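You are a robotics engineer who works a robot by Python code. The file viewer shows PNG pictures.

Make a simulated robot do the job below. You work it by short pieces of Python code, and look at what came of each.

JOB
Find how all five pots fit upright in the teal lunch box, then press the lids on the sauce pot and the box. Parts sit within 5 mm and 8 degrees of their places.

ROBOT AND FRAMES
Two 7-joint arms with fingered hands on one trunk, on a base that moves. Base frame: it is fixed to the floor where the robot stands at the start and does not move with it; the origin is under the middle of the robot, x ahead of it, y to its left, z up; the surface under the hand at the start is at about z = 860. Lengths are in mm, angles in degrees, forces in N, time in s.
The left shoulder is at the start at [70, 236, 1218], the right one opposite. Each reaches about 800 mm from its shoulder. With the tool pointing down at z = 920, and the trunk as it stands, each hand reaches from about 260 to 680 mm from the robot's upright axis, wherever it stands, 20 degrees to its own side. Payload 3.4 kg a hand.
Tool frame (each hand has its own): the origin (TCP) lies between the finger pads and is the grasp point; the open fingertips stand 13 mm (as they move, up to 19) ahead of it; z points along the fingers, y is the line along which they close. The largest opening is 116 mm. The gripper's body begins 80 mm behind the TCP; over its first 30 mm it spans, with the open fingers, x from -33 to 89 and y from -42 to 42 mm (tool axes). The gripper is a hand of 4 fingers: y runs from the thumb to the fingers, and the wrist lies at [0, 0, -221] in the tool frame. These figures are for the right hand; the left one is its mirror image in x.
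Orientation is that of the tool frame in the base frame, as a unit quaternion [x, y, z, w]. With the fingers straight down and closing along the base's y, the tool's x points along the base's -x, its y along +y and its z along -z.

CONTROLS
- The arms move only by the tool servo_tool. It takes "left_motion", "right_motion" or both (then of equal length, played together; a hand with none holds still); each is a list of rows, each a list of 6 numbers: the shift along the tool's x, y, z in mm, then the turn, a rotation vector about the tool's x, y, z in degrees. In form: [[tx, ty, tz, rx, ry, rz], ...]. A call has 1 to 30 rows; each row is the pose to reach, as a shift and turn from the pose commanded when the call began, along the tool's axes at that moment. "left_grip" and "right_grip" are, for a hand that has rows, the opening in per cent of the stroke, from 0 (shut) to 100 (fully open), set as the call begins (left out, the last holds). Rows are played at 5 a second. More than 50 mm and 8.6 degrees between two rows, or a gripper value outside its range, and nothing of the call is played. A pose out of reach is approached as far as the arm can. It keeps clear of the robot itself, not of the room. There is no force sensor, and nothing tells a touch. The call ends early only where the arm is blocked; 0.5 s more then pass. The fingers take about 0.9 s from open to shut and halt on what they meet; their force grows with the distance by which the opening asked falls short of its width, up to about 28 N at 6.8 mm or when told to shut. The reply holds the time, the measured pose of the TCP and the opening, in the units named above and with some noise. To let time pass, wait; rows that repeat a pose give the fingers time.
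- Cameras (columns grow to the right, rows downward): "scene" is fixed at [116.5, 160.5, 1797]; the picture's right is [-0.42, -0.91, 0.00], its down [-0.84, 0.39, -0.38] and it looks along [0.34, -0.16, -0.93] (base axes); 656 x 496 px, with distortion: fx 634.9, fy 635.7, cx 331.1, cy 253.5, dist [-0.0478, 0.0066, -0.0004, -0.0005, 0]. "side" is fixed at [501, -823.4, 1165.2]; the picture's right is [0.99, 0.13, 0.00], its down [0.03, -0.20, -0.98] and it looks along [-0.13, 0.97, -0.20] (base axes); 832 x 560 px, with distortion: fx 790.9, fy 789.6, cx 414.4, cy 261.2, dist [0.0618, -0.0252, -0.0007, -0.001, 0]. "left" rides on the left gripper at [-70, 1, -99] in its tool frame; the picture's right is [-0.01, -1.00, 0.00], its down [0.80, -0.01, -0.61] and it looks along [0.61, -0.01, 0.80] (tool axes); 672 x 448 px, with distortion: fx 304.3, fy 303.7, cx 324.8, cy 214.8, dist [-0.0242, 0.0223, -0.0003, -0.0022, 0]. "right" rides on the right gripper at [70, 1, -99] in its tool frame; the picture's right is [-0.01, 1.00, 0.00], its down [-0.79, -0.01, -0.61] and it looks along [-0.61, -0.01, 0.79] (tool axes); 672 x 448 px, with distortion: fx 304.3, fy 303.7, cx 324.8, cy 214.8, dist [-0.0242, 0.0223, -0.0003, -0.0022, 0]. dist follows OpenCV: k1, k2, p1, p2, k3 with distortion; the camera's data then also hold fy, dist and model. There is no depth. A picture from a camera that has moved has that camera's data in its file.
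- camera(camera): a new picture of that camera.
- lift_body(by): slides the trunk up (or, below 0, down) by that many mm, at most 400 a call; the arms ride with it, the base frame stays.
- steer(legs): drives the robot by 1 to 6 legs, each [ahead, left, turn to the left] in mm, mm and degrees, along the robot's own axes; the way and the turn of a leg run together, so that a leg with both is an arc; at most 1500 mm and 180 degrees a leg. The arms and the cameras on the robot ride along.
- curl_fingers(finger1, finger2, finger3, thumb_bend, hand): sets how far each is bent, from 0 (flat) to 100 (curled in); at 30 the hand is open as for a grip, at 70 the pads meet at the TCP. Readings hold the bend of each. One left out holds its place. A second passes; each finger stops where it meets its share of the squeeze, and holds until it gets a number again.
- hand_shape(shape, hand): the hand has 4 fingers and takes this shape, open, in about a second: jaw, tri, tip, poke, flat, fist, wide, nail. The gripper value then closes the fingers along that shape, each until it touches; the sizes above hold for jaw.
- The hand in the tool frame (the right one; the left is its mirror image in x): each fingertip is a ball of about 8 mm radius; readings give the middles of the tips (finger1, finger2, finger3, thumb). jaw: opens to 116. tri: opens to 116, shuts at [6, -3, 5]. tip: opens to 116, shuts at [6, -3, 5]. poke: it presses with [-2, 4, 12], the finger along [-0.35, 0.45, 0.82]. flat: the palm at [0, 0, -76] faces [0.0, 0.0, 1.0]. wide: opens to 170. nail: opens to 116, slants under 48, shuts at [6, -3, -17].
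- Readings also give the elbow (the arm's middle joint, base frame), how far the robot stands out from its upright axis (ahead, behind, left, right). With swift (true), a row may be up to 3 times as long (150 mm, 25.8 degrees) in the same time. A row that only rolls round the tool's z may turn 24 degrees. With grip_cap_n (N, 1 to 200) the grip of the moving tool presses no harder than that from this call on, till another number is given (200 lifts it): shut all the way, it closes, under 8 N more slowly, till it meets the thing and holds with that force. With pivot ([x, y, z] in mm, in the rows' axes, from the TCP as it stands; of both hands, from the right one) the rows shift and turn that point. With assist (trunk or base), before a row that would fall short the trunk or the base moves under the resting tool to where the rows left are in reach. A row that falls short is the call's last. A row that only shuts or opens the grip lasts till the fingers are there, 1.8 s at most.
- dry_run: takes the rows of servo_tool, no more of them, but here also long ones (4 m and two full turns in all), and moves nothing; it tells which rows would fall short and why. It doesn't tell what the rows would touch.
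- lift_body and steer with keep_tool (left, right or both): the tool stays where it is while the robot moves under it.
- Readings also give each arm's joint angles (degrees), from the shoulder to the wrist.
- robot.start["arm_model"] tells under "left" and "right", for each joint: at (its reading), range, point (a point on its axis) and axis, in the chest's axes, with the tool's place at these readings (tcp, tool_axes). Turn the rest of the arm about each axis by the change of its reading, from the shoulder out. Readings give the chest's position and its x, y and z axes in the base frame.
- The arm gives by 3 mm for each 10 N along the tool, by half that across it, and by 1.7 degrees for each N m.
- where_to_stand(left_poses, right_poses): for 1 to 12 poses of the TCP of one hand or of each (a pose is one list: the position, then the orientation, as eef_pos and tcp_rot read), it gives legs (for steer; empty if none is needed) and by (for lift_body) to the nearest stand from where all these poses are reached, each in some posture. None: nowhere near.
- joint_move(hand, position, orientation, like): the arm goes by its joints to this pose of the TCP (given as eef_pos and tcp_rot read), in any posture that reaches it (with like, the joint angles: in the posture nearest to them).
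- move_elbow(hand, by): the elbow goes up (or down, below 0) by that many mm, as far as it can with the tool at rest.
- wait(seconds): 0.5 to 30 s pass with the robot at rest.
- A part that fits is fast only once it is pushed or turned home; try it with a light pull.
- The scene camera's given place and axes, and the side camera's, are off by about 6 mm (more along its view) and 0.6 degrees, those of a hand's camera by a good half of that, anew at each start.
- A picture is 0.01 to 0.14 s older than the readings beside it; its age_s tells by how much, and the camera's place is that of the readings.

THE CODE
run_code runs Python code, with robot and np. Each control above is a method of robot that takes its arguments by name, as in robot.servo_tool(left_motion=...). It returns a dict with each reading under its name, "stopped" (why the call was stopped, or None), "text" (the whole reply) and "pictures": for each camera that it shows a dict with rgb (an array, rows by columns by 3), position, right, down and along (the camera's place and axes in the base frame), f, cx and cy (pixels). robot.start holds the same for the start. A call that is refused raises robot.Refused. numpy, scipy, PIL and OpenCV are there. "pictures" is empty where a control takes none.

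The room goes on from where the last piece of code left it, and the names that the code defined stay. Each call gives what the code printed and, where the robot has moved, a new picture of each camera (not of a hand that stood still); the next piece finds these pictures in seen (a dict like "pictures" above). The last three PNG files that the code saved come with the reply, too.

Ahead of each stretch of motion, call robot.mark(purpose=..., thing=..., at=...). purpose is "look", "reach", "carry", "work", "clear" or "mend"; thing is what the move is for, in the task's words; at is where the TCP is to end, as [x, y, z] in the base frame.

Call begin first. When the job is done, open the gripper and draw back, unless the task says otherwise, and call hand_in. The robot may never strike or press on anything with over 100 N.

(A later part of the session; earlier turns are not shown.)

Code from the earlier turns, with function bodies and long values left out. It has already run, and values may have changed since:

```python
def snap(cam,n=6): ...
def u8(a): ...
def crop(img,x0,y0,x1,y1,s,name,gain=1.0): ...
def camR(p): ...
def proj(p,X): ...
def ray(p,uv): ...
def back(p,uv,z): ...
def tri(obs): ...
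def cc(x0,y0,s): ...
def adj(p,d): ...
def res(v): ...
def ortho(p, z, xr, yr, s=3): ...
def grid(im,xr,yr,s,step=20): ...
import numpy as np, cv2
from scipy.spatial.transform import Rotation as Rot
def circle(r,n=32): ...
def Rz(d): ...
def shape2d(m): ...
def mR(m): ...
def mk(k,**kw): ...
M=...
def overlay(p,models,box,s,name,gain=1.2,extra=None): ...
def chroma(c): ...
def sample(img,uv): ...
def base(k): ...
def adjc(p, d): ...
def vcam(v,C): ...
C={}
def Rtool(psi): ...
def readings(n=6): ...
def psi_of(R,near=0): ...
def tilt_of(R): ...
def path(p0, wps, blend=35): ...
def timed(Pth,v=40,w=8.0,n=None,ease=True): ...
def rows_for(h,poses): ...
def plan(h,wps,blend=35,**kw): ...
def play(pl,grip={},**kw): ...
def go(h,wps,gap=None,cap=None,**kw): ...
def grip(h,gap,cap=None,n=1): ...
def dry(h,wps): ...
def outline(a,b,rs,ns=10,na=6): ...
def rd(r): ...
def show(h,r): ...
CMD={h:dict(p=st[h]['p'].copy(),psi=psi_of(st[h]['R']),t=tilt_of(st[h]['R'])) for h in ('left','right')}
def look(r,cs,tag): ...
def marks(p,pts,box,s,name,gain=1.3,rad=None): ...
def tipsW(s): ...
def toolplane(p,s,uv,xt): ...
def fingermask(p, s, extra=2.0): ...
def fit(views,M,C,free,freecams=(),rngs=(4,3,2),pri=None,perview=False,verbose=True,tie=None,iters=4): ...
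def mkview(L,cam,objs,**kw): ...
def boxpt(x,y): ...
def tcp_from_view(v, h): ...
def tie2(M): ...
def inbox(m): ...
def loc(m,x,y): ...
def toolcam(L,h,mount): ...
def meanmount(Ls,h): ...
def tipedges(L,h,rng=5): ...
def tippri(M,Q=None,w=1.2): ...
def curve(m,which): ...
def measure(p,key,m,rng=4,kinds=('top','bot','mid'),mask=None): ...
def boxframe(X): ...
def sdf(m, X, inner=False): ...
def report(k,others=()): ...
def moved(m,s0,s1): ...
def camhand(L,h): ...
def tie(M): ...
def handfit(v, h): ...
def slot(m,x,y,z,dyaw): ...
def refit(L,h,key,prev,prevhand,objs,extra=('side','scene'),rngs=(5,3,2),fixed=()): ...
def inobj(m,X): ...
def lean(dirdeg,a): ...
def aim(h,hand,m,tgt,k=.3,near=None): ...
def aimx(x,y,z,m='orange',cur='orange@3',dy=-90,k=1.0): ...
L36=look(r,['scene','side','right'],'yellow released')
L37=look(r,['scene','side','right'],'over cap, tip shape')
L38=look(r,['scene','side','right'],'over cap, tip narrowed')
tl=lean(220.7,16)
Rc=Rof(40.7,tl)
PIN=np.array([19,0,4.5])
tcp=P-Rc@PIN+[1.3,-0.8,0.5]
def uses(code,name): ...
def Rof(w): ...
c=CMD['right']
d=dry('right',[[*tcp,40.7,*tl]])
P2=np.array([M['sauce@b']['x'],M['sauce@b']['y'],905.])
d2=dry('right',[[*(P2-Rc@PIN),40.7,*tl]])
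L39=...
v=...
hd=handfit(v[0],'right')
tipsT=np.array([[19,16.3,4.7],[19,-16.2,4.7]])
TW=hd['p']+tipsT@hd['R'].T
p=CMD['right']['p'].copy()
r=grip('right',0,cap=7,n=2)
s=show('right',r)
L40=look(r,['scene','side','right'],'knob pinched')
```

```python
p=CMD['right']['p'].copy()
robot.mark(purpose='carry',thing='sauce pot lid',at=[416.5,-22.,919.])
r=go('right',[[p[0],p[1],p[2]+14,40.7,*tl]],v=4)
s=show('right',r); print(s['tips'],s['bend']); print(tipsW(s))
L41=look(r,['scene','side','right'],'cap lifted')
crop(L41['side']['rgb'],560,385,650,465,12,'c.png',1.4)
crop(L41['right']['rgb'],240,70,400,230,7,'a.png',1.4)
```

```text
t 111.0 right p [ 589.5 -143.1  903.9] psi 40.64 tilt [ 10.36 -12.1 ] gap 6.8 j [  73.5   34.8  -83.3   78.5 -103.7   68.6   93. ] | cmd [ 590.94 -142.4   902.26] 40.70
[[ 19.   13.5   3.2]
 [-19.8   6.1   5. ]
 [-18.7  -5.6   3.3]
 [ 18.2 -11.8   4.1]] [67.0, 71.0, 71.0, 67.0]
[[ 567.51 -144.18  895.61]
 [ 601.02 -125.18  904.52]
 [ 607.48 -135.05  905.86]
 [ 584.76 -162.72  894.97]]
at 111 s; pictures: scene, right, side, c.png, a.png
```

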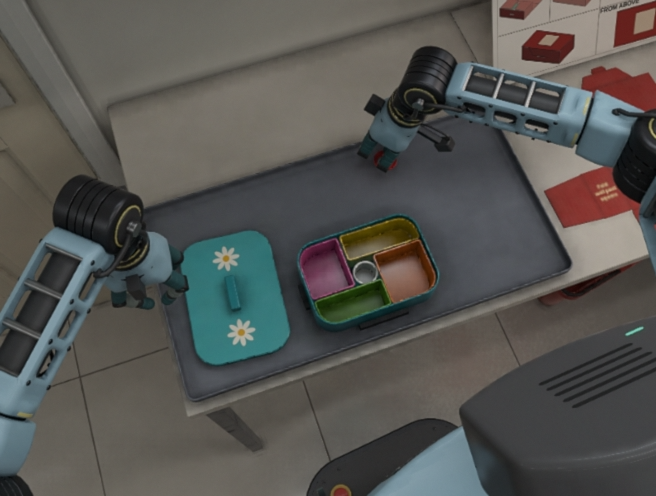

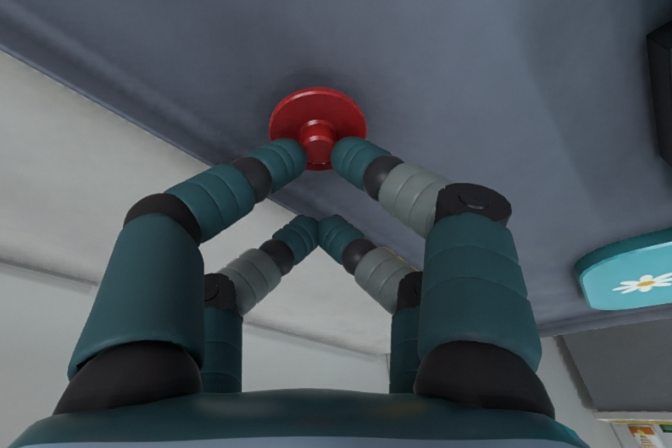

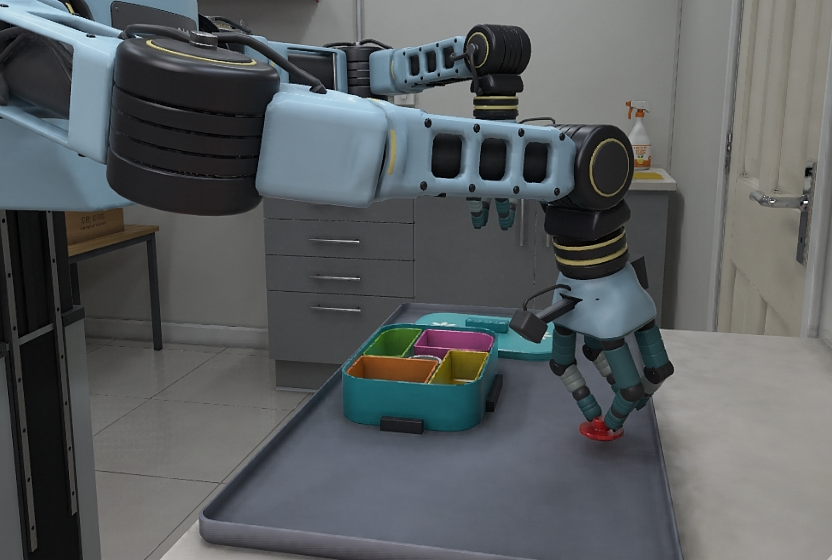

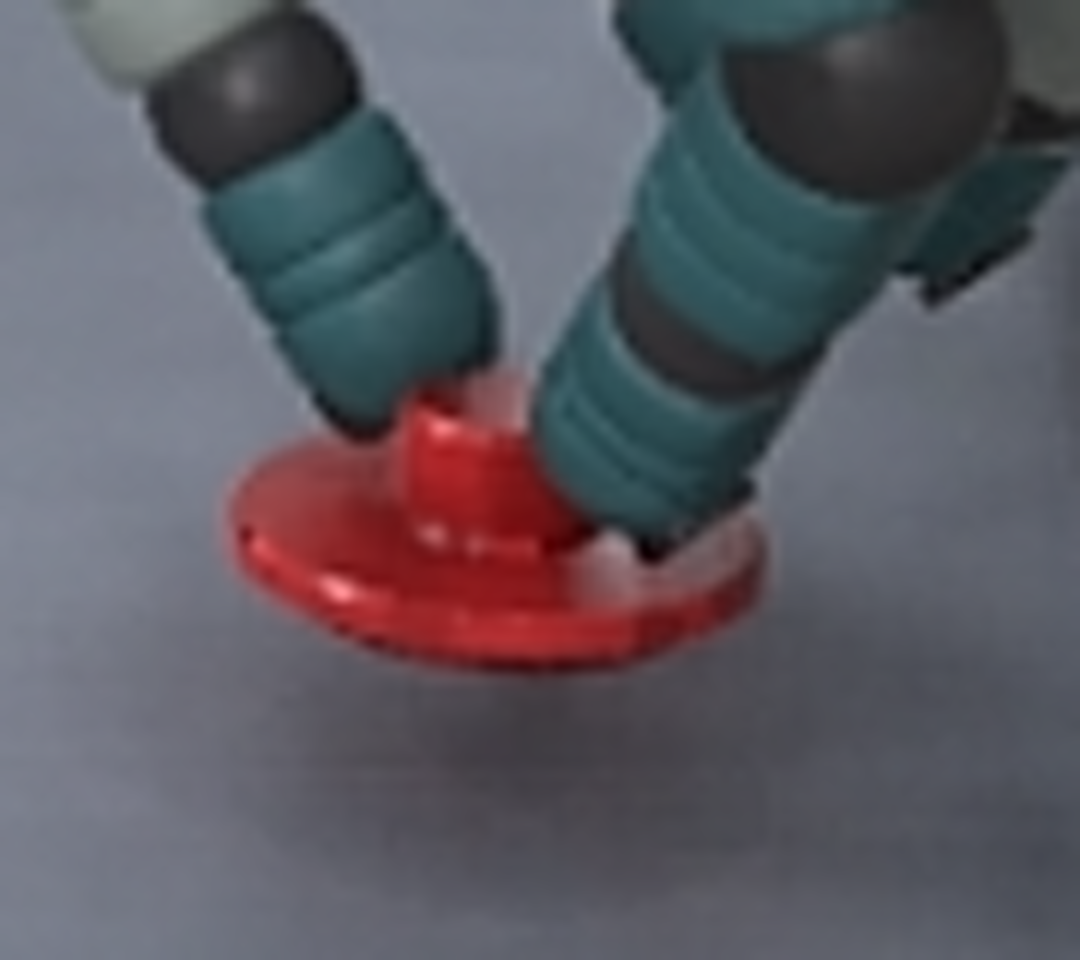

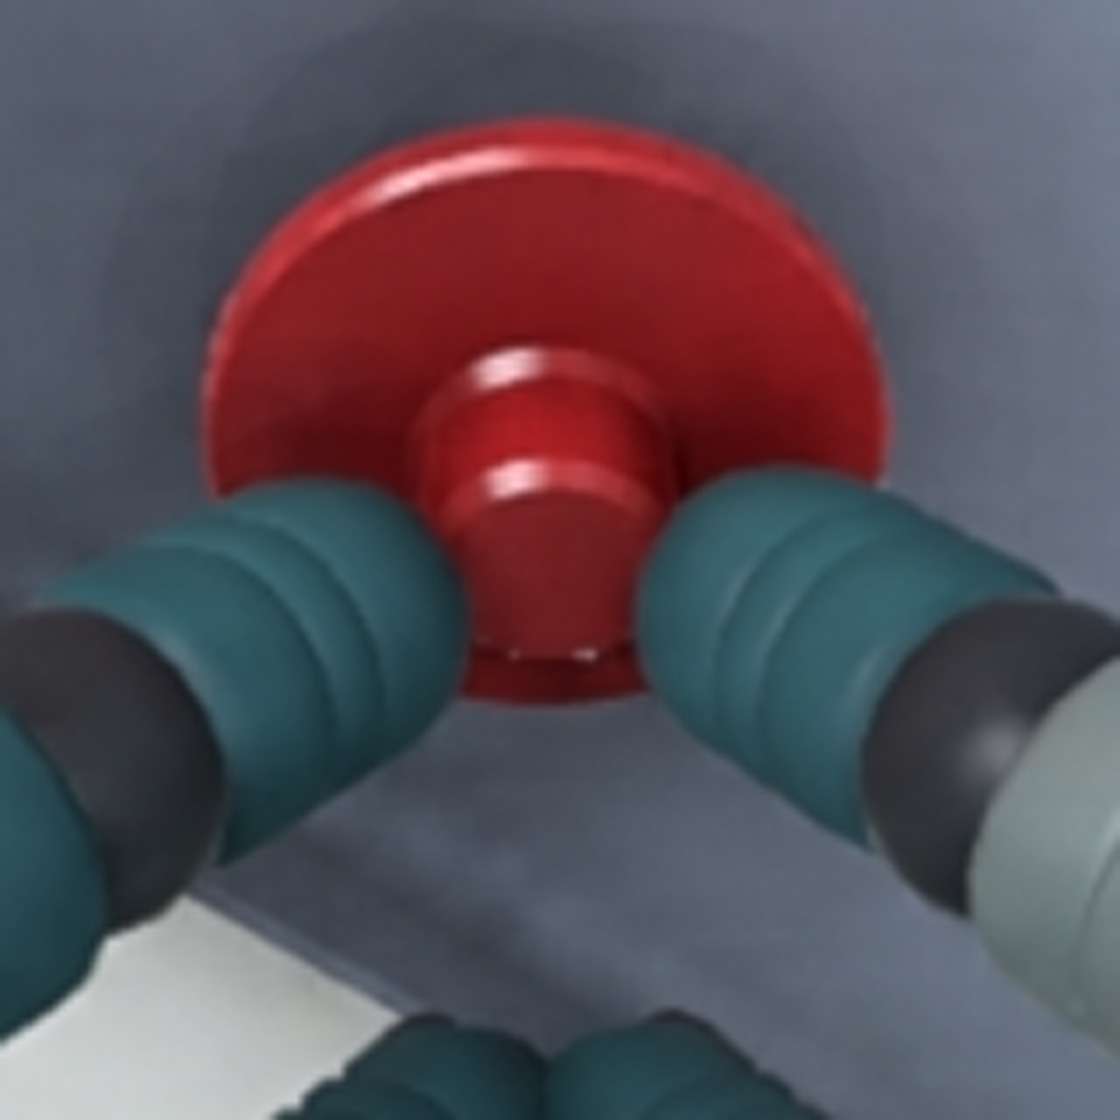

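```python
import time
def capedge(img):
    a=img.astype(float); m=(a[...,0]-0.5*(a[...,1]+a[...,2]))
    sub=m[70:180,255:380]; w=np.clip((sub-15)/30,0,1)
    ys,xs=np.mgrid[70:180,255:380]
    col=w[:,55:70].mean(1); top=70+np.sum(1-col[:35]); 
    return round(top,2),round(w.sum(),1),round((w*xs).sum()/w.sum(),2),round((w*ys).sum()/w.sum(),2)
print(capedge(L40['right']['rgb']),capedge(L41['right']['rgb']))
a=snap('right',3); print(capedge(a['rgb']))
time.sleep(1.0)
b=snap('right',3); print(capedge(b['rgb']))
M['cap@1']=dict(M['cap'],z=M['cap']['z']+12.5,tx=0.,ty=0.)
v=[mkview(L41,'right',['cap@1']),mkview(L41,'side',['cap@1'])]
fit(v,M,C,{'cap@1':['x','y','z','tx','ty']},perview=True,rngs=(5,3,2))
hd=handfit(v[0],'right'); print(hd['p'],psi_of(hd['R'],40),tilt_of(hd['R']))
def knobof(m): 
    n=mR(m)[:,2]; return dict(m,a=13.4,h=9.3,x=m['x']+9.3*n[0],y=m['y']+9.3*n[1],z=m['z']+9.3*n[2])
overlay(vcam(v[0],C),[M['cap@1'],knobof(M['cap@1'])],(250,70,390,190),8,'a.png',1.3)
overlay(vcam(v[1],C),[M['cap@1'],knobof(M['cap@1'])],(570,405,635,455),16,'b.png',1.3)
print(hd['R'].T@(np.array([M['cap@1'][k] for k in 'xyz'])-hd['p']))
```

```text
(np.float64(88.87), np.float64(4926.4), np.float64(317.25), np.float64(123.63)) (np.float64(86.97), np.float64(4938.3), np.float64(316.98), np.float64(121.35))
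(np.float64(86.9), np.float64(4991.7), np.float64(316.99), np.float64(121.54))
(np.float64(86.96), np.float64(4955.0), np.float64(316.99), np.float64(121.4))
cap@1 x=575.18(0.37) y=-154.53(0.90) z=883.92(0.47) tx=-1.75(0.98) ty=-1.40(1.02)
 view 0 right 21 med 0.11 [ 0.07 -0.73  0.03  0.03  0.    0.  ]
 view 1 side 25 med 0.13 
[ 589.79 -142.44  903.08] 40.72623715020321 [ 10.38 -12.  ]
[23.47  0.36 13.25]
at 111 s; pictures: a.png, b.png
```

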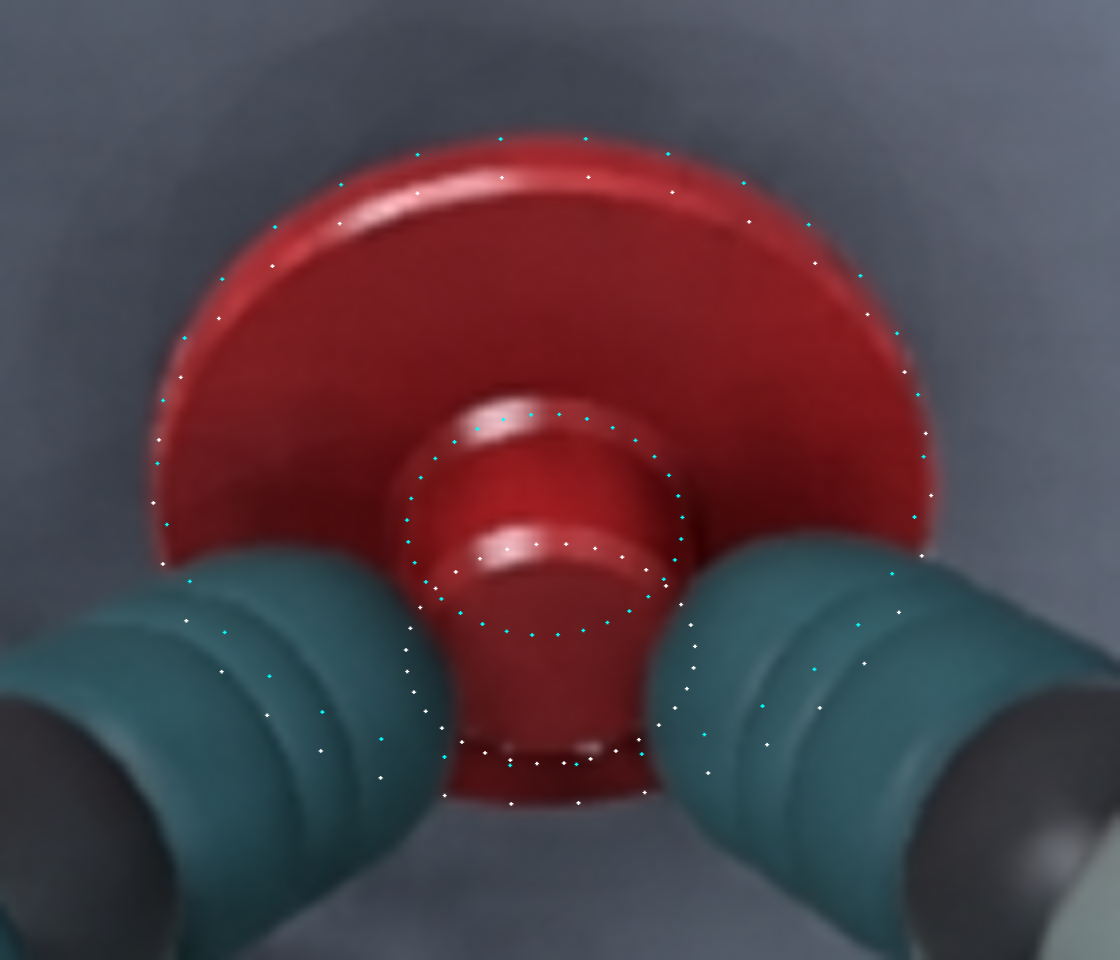

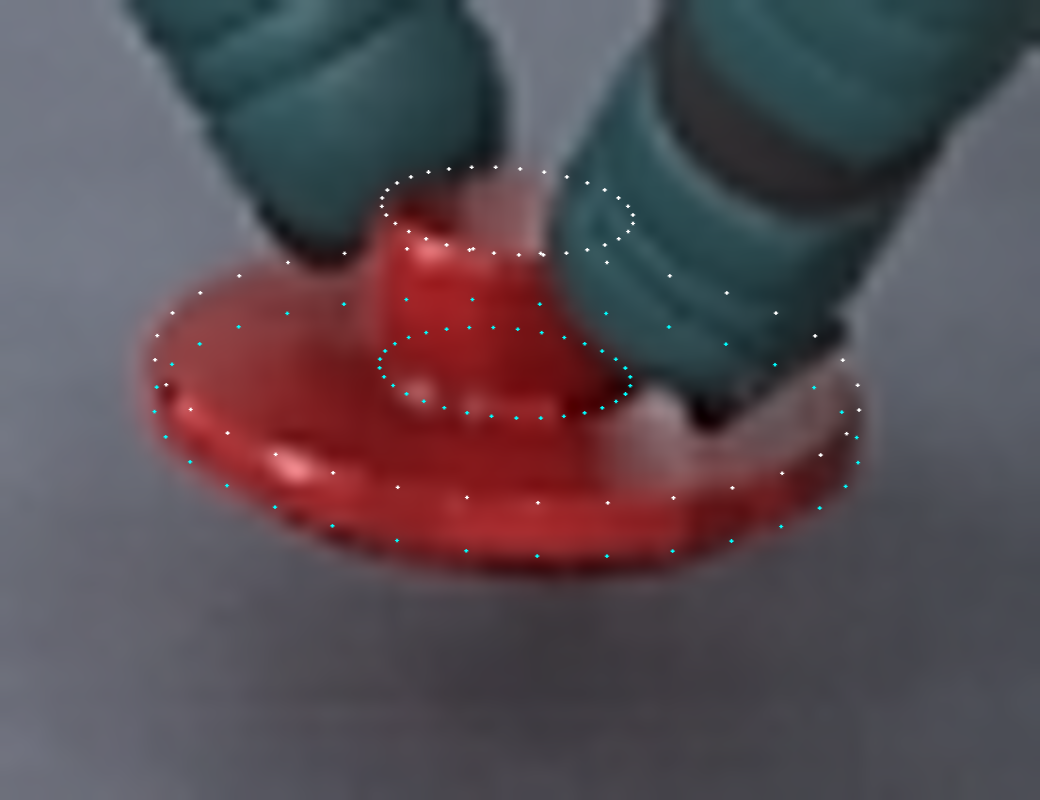

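```python
r=robot.wait(seconds=1.0)
s=show('right',r); print(s['tips'],s['bend'])
L42=look(r,['side','right'],'cap held')
print(capedge(L41['right']['rgb']),capedge(L42['right']['rgb']))
crop(L42['right']['rgb'],240,70,400,230,7,'a.png',1.4)
```

```text
t 112.0 right p [ 589.6 -143.3  903.9] psi 40.63 tilt [ 10.32 -11.99] gap 6.8 j [  73.5   34.8  -83.3   78.5 -103.7   68.6   93. ] | cmd [ 590.94 -142.4   902.26] 40.70
[[ 19.   13.5   3.2]
 [-19.8   6.1   5. ]
 [-18.7  -5.6   3.3]
 [ 18.2 -11.8   4.1]] [67.0, 71.0, 71.0, 67.0]
(np.float64(86.97), np.float64(4938.3), np.float64(316.98), np.float64(121.35)) (np.float64(86.87), np.float64(4989.3), np.float64(316.98), np.float64(121.51))
at 112 s; pictures: scene, side, a.png
```

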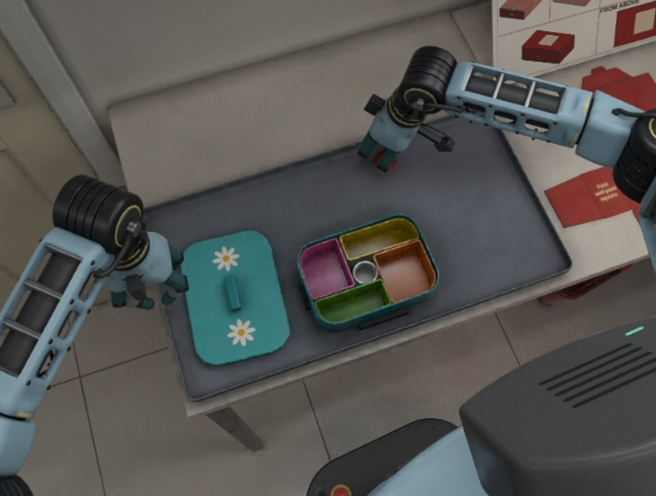

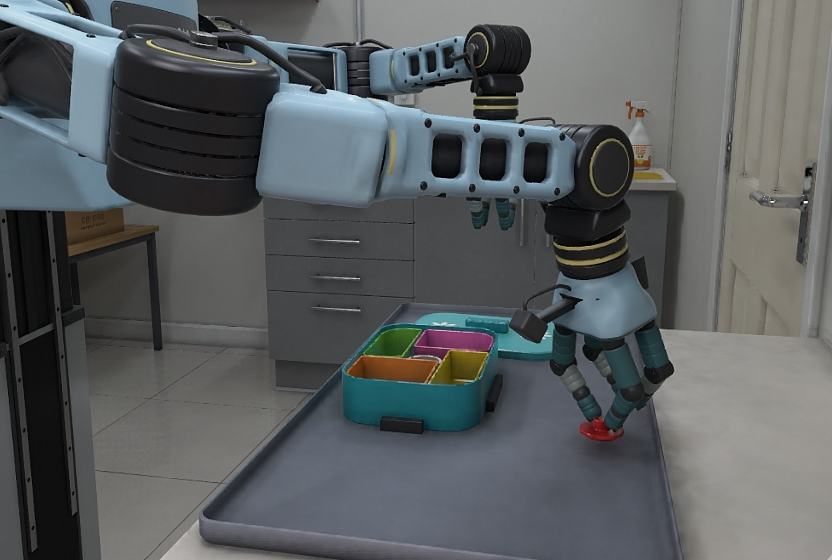

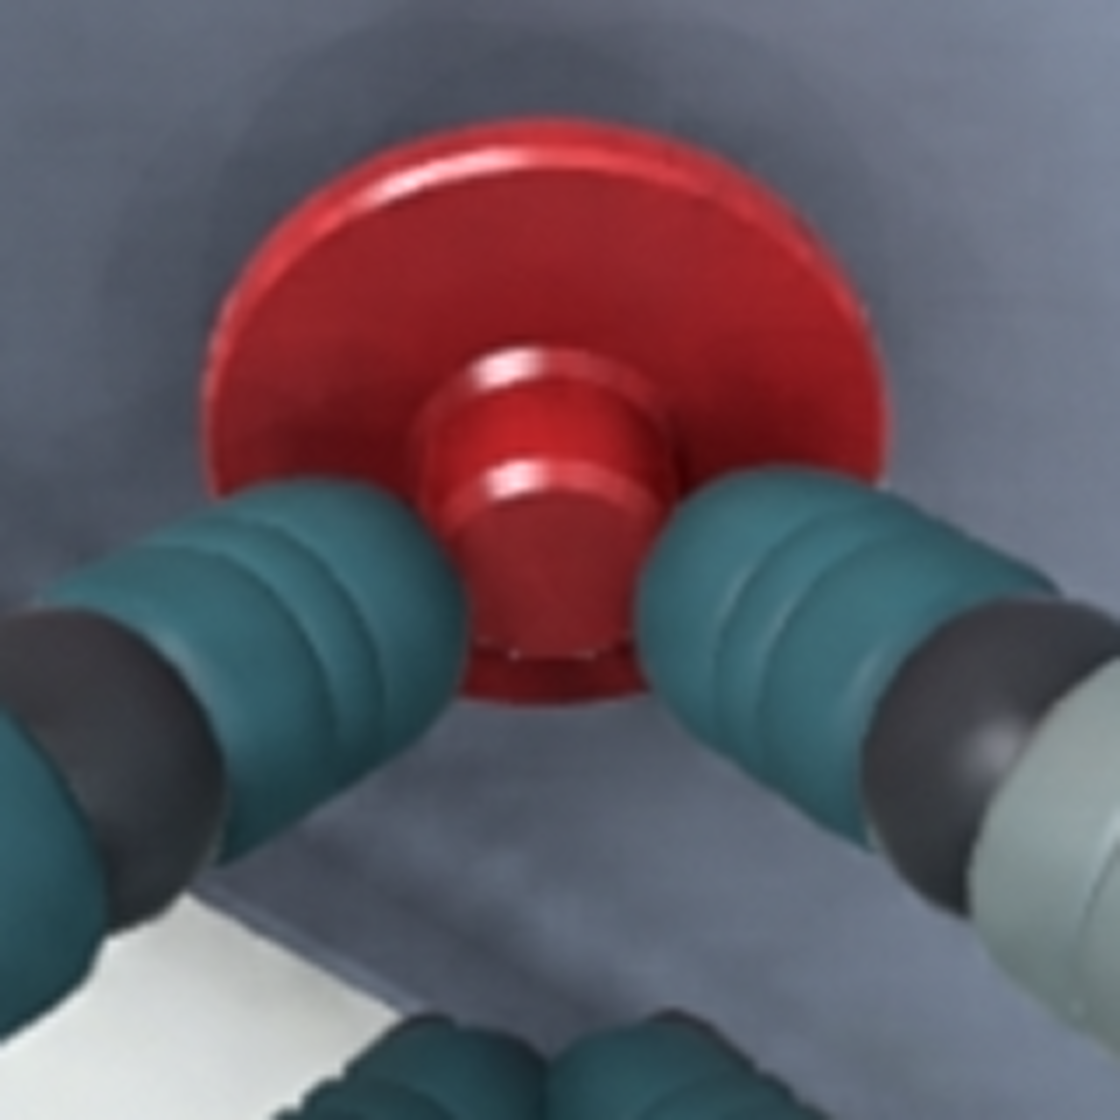

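```python
v=[mkview(L37,'scene',['sauce@b','box','green@b','pink@b','orange@b','yellow@b']),mkview(L37,'side',['box','green@b','pink@b','orange@b','yellow@b'])]
M['sauce@c']=dict(M['sauce@b']); v[0]=mkview(L37,'scene',['sauce@c','box','green@b','pink@b','orange@b','yellow@b'])
fit(v,M,C,{'sauce@c':['x','y']},perview=True,rngs=(3,2,2))
print(inbox(M['sauce@c']),inbox(M['sauce@b']))
overlay(vcam(v[0],C),[M[k] for k in ['sauce@c']],(340,245,395,300),16,'b.png',1.4)
sc=np.array([M['sauce@b']['x'],M['sauce@b']['y']])
hdL=handfit(mkview(L41,'right',['cap@1']),'right')
dxy=np.array([589.6,-143.1])-np.array([575.2,-154.3])   # TCP minus lid centre
tx,ty=sc+dxy+[1.5,-0.8]
p=CMD['right']['p'].copy()
wps=[[p[0]-25,p[1]+17,948,40.7,*tl],[tx+8,ty-5,948,40.7,*tl],[tx,ty,935,40.7,*tl]]
d=dry('right',wps)
if 'every row is in reach' in d['text']:
    r=go('right',wps,v=22,blend=20)
    s=show('right',r); print(s['tips'])
    L43=look(r,['scene','side','right'],'cap over pot')
    print(capedge(L43['right']['rgb']))
    crop(L43['right']['rgb'],220,10,420,210,6,'a.png',1.3)
    crop(L43['side']['rgb'],370,290,500,390,8,'c.png',1.4)
```

```text
sauce@c x=402.15(0.47) y=-32.89(0.49)
 view 0 scene 294 med 0.22 
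 view 1 side 221 med 0.26 
[ -4.91  -2.61 -12.82   4.28] [ -4.86  -1.13 -12.82   4.28]
every row is in reach
right fingertips at the last pose, as now bent (base frame): [[397.0, -23.0, 926.0], [429.0, -4.0, 937.0], [437.0, -13.0, 937.0], [414.0, -41.0, 926.0]]
t 115.1 right p [419.3 -22.5 933.8] psi 40.63 tilt [ 10.32 -11.99] gap 6.3 j [  74.7   32.8  -88.3  116.4 -115.6   78.2  133.9] | cmd [419.53 -22.65 935.  ] 40.70
[[ 18.7  11.4   4.2]
 [-19.8   6.1   5. ]
 [-18.7  -5.6   3.3]
 [ 18.2 -11.8   4.1]]
(np.float64(85.97), np.float64(6546.2), np.float64(305.1), np.float64(114.78))
at 115 s; pictures: scene, right, side, b.png, a.png, c.png
```

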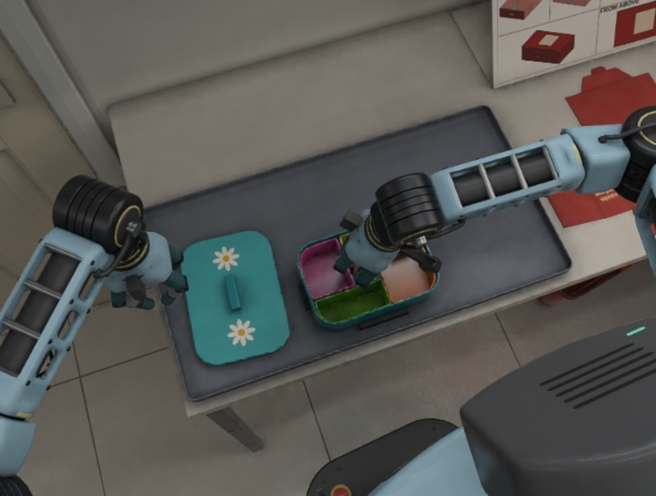

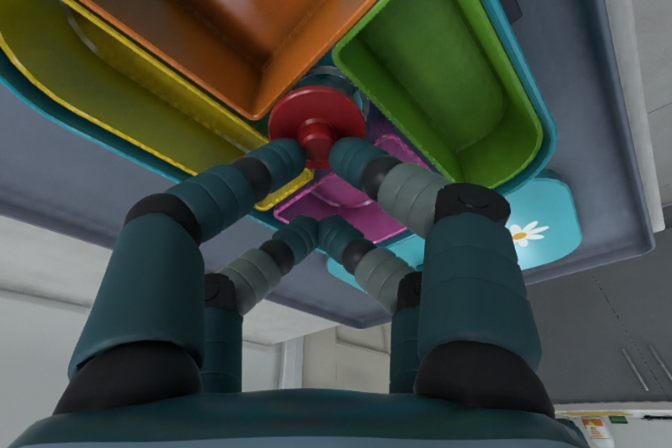

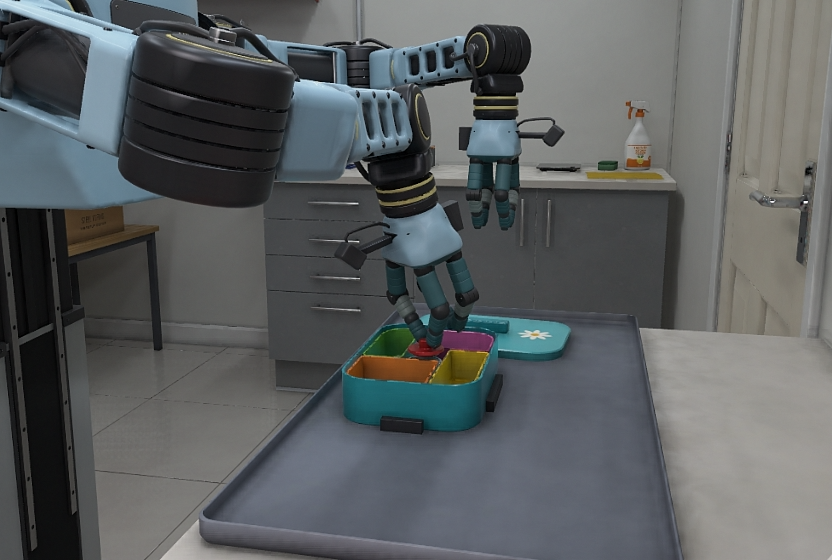

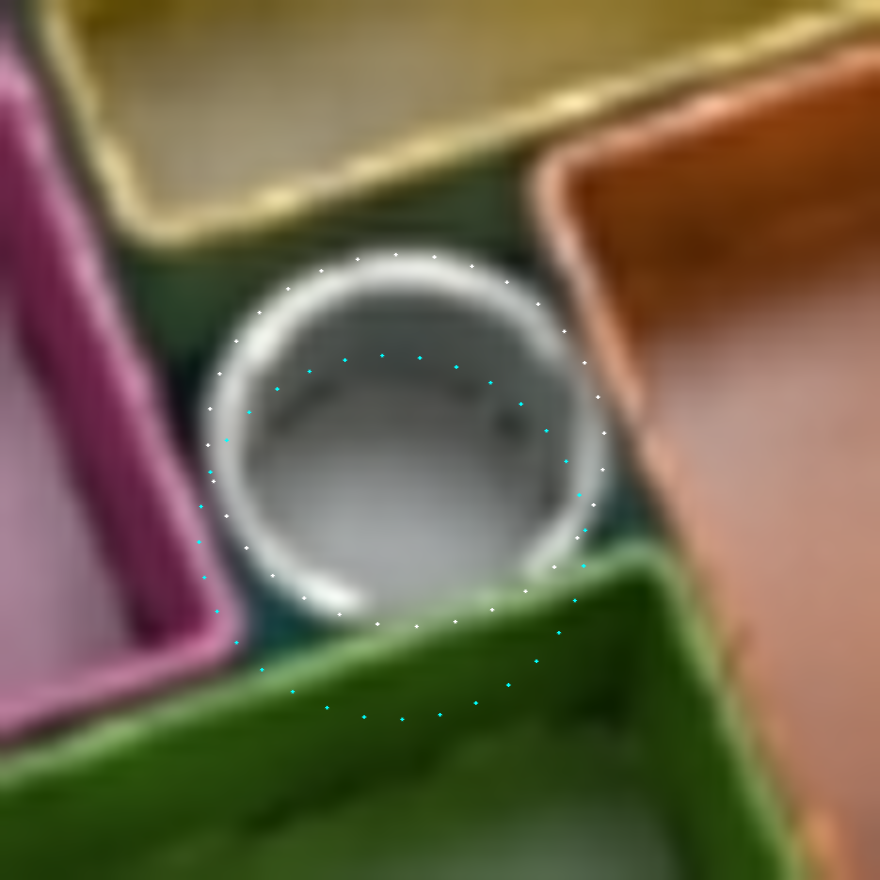

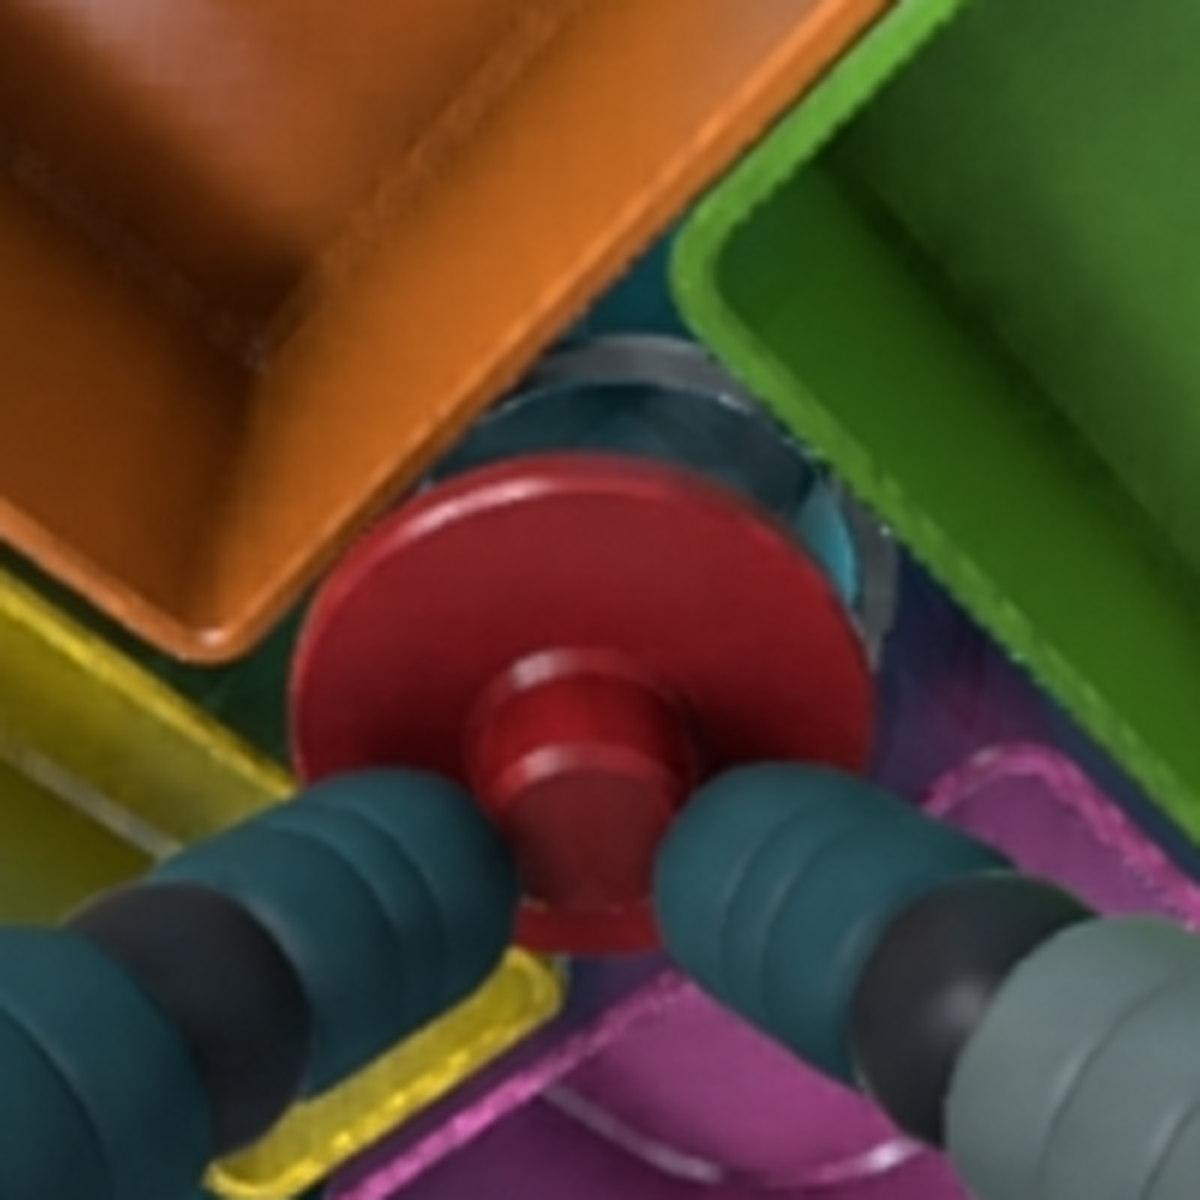

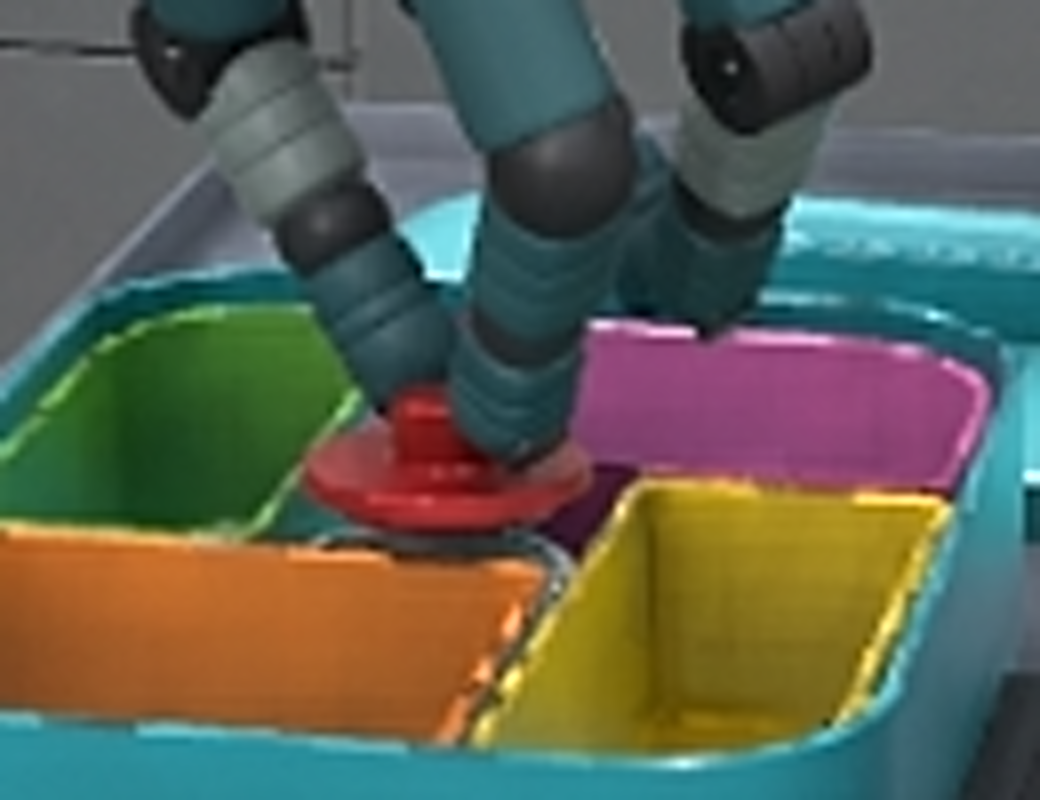

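```python
from scipy.optimize import least_squares
from scipy.ndimage import map_coordinates
pots=['green@b','pink@b','orange@b','yellow@b']
vv=[mkview(L43,'right',pots+['box'])]
for k in pots: M[k.split('@')[0]+'@c']=dict(M[k])
potc=[k.split('@')[0]+'@c' for k in pots]
vv=[mkview(L43,'right',potc+['box']),mkview(L37,'scene',potc+['box']),mkview(L37,'side',potc+['box']),mkview(L36,'right',potc+['box'])]
fit(vv,M,C,{k:['x','y','yaw'] for k in potc},perview=True,rngs=(5,3,2))
for k in potc: print(k,inbox(M[k]))
q=vcam(vv[0],C); hd=handfit(vv[0],'right'); print(hd['p'],psi_of(hd['R'],40),tilt_of(hd['R']))
hd41=handfit(v41:=mkview(L41,'right',['cap@1']),'right')
M['cap@2']=moved(dict(M['cap@1'],tx=-0.5,ty=-0.5),dict(R=hd['R'],p=np.array([589.79,-142.44,903.08])),hd)
M['sin']=dict(M['sauce@c'],a=M['sauce@c']['a']-2*M['sauce@c']['w'])
overlay(q,[M['cap@2'],knobof(M['cap@2']),dict(M['sauce@c'],h=0.01),dict(M['sin'],h=0.01)]+[dict(M[k],h=0.01,tp=0) for k in potc],(250,40,390,180),8,'a.png',1.5)
print(M['cap@2'])
```

```text
green@c x=363.84(0.09) y=5.67(0.15) yaw=85.56(0.16)
pink@c x=431.57(0.13) y=21.77(0.16) yaw=-4.27(0.28)
orange@c x=376.46(0.09) y=-89.96(0.10) yaw=-184.53(0.17)
yellow@c x=443.56(0.09) y=-76.91(0.10) yaw=-95.59(0.12)
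 view 0 right 152 med 0.23 [ 0.75 -0.4   0.23  0.02  0.22  0.09]
 view 1 scene 276 med 0.25 
 view 2 side 221 med 0.23 
 view 3 right 251 med 0.15 [ 0.07  0.48  0.08  0.06  0.01 -0.04]
green@c [-40.5  -43.69  -5.13  -0.16]
pink@c [-61.61  22.64  -5.09   0.01]
orange@c [ 53.92 -23.98  -5.09  -0.25]
yellow@c [35.9  41.97 -5.09 -1.31]
[418.39 -22.94 933.42] 40.755192316238244 [ 10.39 -11.99]
{'kind': 'cyl', 'x': np.float64(403.78397418990795), 'y': np.float64(-35.026589265213524), 'z': np.float64(914.2570520624637), 'yaw': np.float64(2.769127811861477e-08), 'a': 37.56906336406891, 'w': 3, 'h': 3, 'tp': 0, 'tx': np.float64(-0.49999048040357164), 'ty': np.float64(-0.500009519475599)}
at 115 s; pictures: a.png
```

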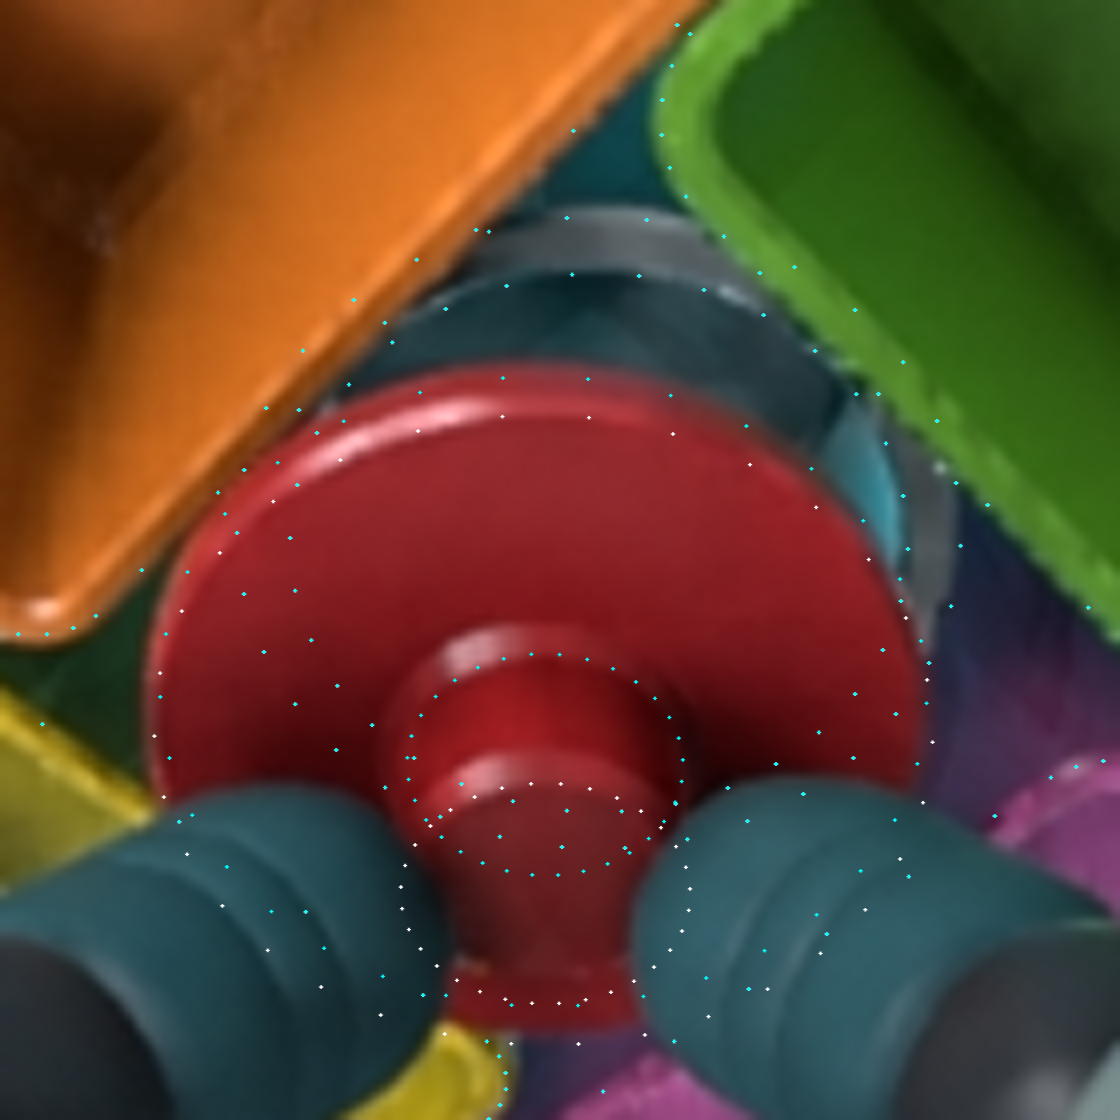

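```python
def redsil(p,m,rng=4,minc=25):
    # silhouette points of the red disc: search along image normals of the model's convex outline
    X=np.vstack([circ(m,m['a']/2,0),circ(m,m['a']/2,-m['h'])]); uv=proj(p,X)
    hull=cv2.convexHull(uv.astype(np.float32))[:,0]; c=hull.mean(0)
    im=p['rgb'].astype(float); R_,G_,B_=im[...,0],im[...,1],im[...,2]
    red=R_-np.maximum(1.0*G_,1.0*B_)-0.8*np.abs(G_-B_)
    pts=[]
    for i in range(len(hull)):
        a,b=hull[i-1],hull[(i+1)%len(hull)]; t=b-a; t/=np.linalg.norm(t); n=np.array([t[1],-t[0]]); n*=np.sign(n@(hull[i]-c))
        ss=np.arange(-rng,rng+.01,.25); P_=hull[i]+ss[:,None]*n; f=map_coordinates(red,[P_[:,1],P_[:,0]],order=1)
        hi,lo=f[:6].mean(),f[-4:].mean()
        if hi-lo<minc or hi<30: continue
        j=np.where(f>(hi+lo)/2)[0]
        if len(j)==0 or j[-1]==len(f)-1: continue
        j=j[-1]; s_=ss[j]+.25*(f[j]-(hi+lo)/2)/(f[j]-f[j+1]); pts.append(hull[i]+s_*n)
    return np.array(pts)
def circ(m,r_,dz,n=90):
    an=np.linspace(0,2*np.pi,n,endpoint=False); return np.array([m['x'],m['y'],m['z']])+np.c_[r_*np.cos(an),r_*np.sin(an),np.full(n,dz)]@mR(m).T
def sildist(p,m,pts):
    X=np.vstack([circ(m,m['a']/2,0,180),circ(m,m['a']/2,-m['h'],180)]); hull=cv2.convexHull(proj(p,X).astype(np.float32))
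    H=hull[:,0].astype(float); E=np.roll(H,-1,0)-H; N=np.c_[E[:,1],-E[:,0]]; N/=np.linalg.norm(N,axis=1)[:,None]+1e-9; N*=np.sign(((H-H.mean(0))*N).sum(1))[:,None]
    return np.max(pts@N.T-(H*N).sum(1),axis=1)
def capfit(cams,m,free,sig=None,pri=None):
    m=dict(m)
    for it in range(3):
        PT=[redsil(p,m,rng=4 if it==0 else 3) for p in cams]
        x0=np.array([m[k] for k in free],float)
        def res(x):
            mm=dict(m,**dict(zip(free,x))); o=[sildist(p,mm,pt)/.3 for p,pt in zip(cams,PT) if len(pt)]
            if pri: o.append([(mm[k]-a)/b for k,(a,b) in pri.items()])
            return np.concatenate(o)
        so=least_squares(res,x0,loss='cauchy',diff_step=None,x_scale=1.0,jac=lambda x:np.array([(res(x+d)-res(x-d))/.1 for d in np.eye(len(x))*.05]).T)
        m.update(zip(free,so.x))
    print({k:round(m[k],2) for k in free},[ (len(pt),round(float(np.median(np.abs(sildist(p,m,pt)))),2)) for p,pt in zip(cams,PT) if len(pt)])
    return m,PT
# calibrate the size on the views in which the lid lay on the tray
vA=[mkview(L39,'right',['cap']),mkview(L37,'right',['cap','box']),mkview(L38,'right',['cap','box']),mkview(L37,'side',['cap']),mkview(L37,'scene',['cap'])]
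fit(vA,M,C,{'cap':['x','y','z']},perview=True,rngs=(5,3,2),verbose=False)
capS,PT=capfit([vcam(a,C) for a in vA[:4]],dict(M['cap'],tx=0.,ty=0.),['x','y','z','a','h'])
qs=adjc(L43['side'],C['side'])
m2,PT=capfit([q,qs],dict(M['cap@2'],a=capS['a'],h=capS['h']),['x','y','z','tx','ty'],pri={'tx':(0,2),'ty':(0,2)})
M['cap@2']=m2
overlay(q,[m2,knobof(m2)],(250,60,390,180),8,'a.png',1.5,extra=PT[0])
overlay(qs,[m2,knobof(m2),dict(M['sauce@c'],h=.01)],(395,325,465,375),16,'b.png',1.3,extra=PT[1])
print(M['sauce@c'])
```

```text
{'x': np.float64(576.22), 'y': np.float64(-153.82), 'z': np.float64(871.11), 'a': np.float64(37.8), 'h': np.float64(3.01)} [(89, 0.15), (92, 0.07), (92, 0.11), (70, 0.17)]
{'x': np.float64(404.45), 'y': np.float64(-35.08), 'z': np.float64(912.81), 'tx': np.float64(0.17), 'ty': np.float64(-0.25)} [(58, 0.19), (75, 0.15)]
{'kind': 'cyl', 'x': 402.15423108947357, 'y': -32.886321751068785, 'z': 897.6795452269463, 'yaw': 0, 'a': 37.98030554540677, 'w': 2.748688493089645, 'h': 27.04847464208999, 'tp': 0}
at 115 s; pictures: a.png, b.png
```

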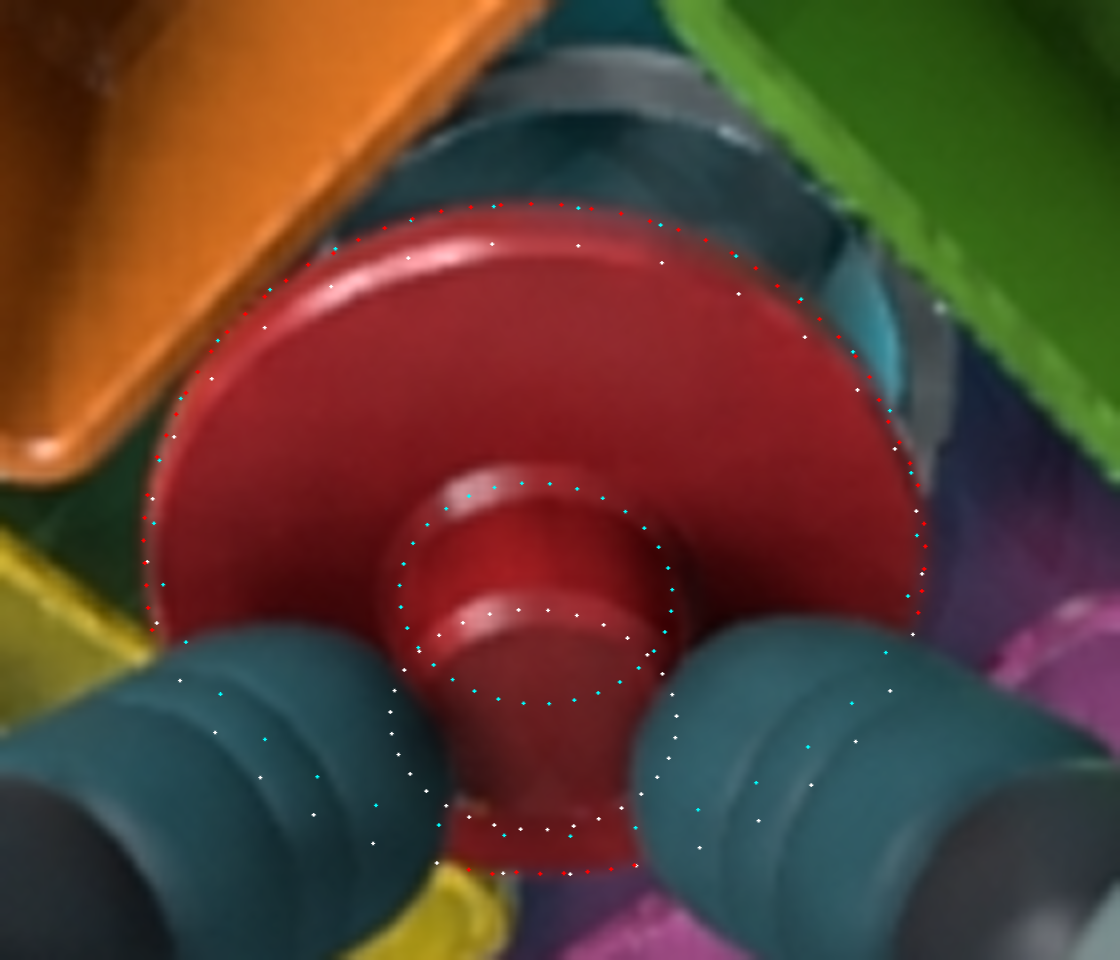

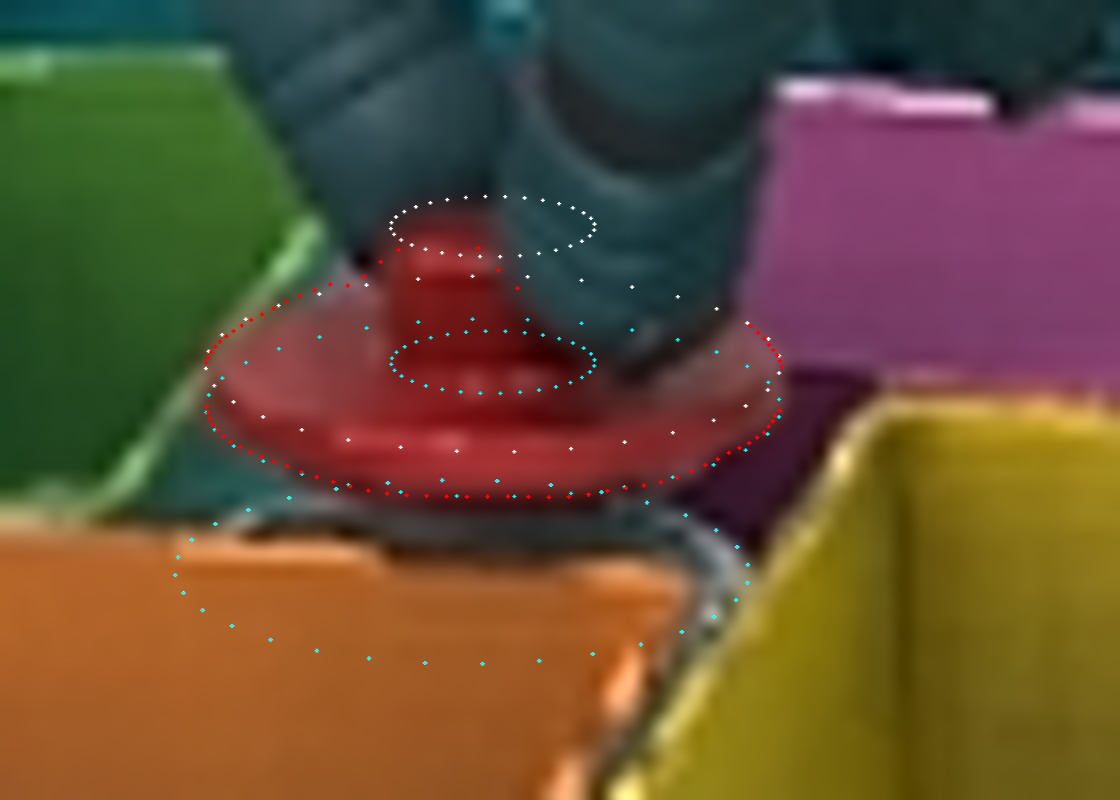

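```python
def capmeas(L,prev,dp,name):
    vv=[mkview(L,'right',potc+['box'])]
    fit(vv,M,C,{},perview=True,rngs=(5,3,2),verbose=False)
    q=vcam(vv[0],C); hd=handfit(vv[0],'right'); qs=adjc(L['side'],C['side'])
    m=dict(prev); m['x']+=dp[0]; m['y']+=dp[1]; m['z']+=dp[2]
    return q,qs,hd,m
p=CMD['right']['p'].copy(); hd43=hd
r=go('right',[[p[0]-1.6,p[1]+2.8,p[2]-2.5,40.7,*tl]],v=2)
s=show('right',r); print(s['tips'])
L44=look(r,['scene','side','right'],'cap centred')
vv=[mkview(L44,'right',potc+['box'])]
fit(vv,M,C,{},perview=True,rngs=(5,3,2))
q=vcam(vv[0],C); hd=handfit(vv[0],'right'); qs=adjc(L44['side'],C['side']); print(hd['p'],hd['p']-hd43['p'])
m3,PT=capfit([q,qs],moved(M['cap@2'],hd43,hd),['x','y','z','tx','ty'],pri={'tx':(0,2),'ty':(0,2)})
M['cap@3']=m3
overlay(q,[m3,dict(M['sauce@c'],h=.01),dict(M['sin'],h=.01)],(250,50,390,180),8,'a.png',1.5)
overlay(qs,[m3,dict(M['sauce@c'],h=.01)],(395,325,465,375),16,'b.png',1.3)
```

```text
t 116.2 right p [416.3 -17.7 932.5] psi 40.63 tilt [ 10.32 -11.99] gap 6.3 j [  74.5   32.1  -88.4  116.3 -116.    78.4  134.5] | cmd [417.93 -19.85 932.5 ] 40.70
[[ 18.7  11.4   4.2]
 [-19.8   6.1   5. ]
 [-18.7  -5.6   3.3]
 [ 18.2 -11.8   4.1]]
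 view 0 right 147 med 0.23 [-0.86 -0.02 -1.07  0.02  0.15  0.05]
[416.18 -19.44 931.91] [-2.21  3.5  -1.51]
{'x': np.float64(402.19), 'y': np.float64(-31.66), 'z': np.float64(911.31), 'tx': np.float64(-0.3), 'ty': np.float64(-0.53)} [(58, 0.19), (72, 0.08)]
at 116 s; pictures: scene, right, side, a.png, b.png
```

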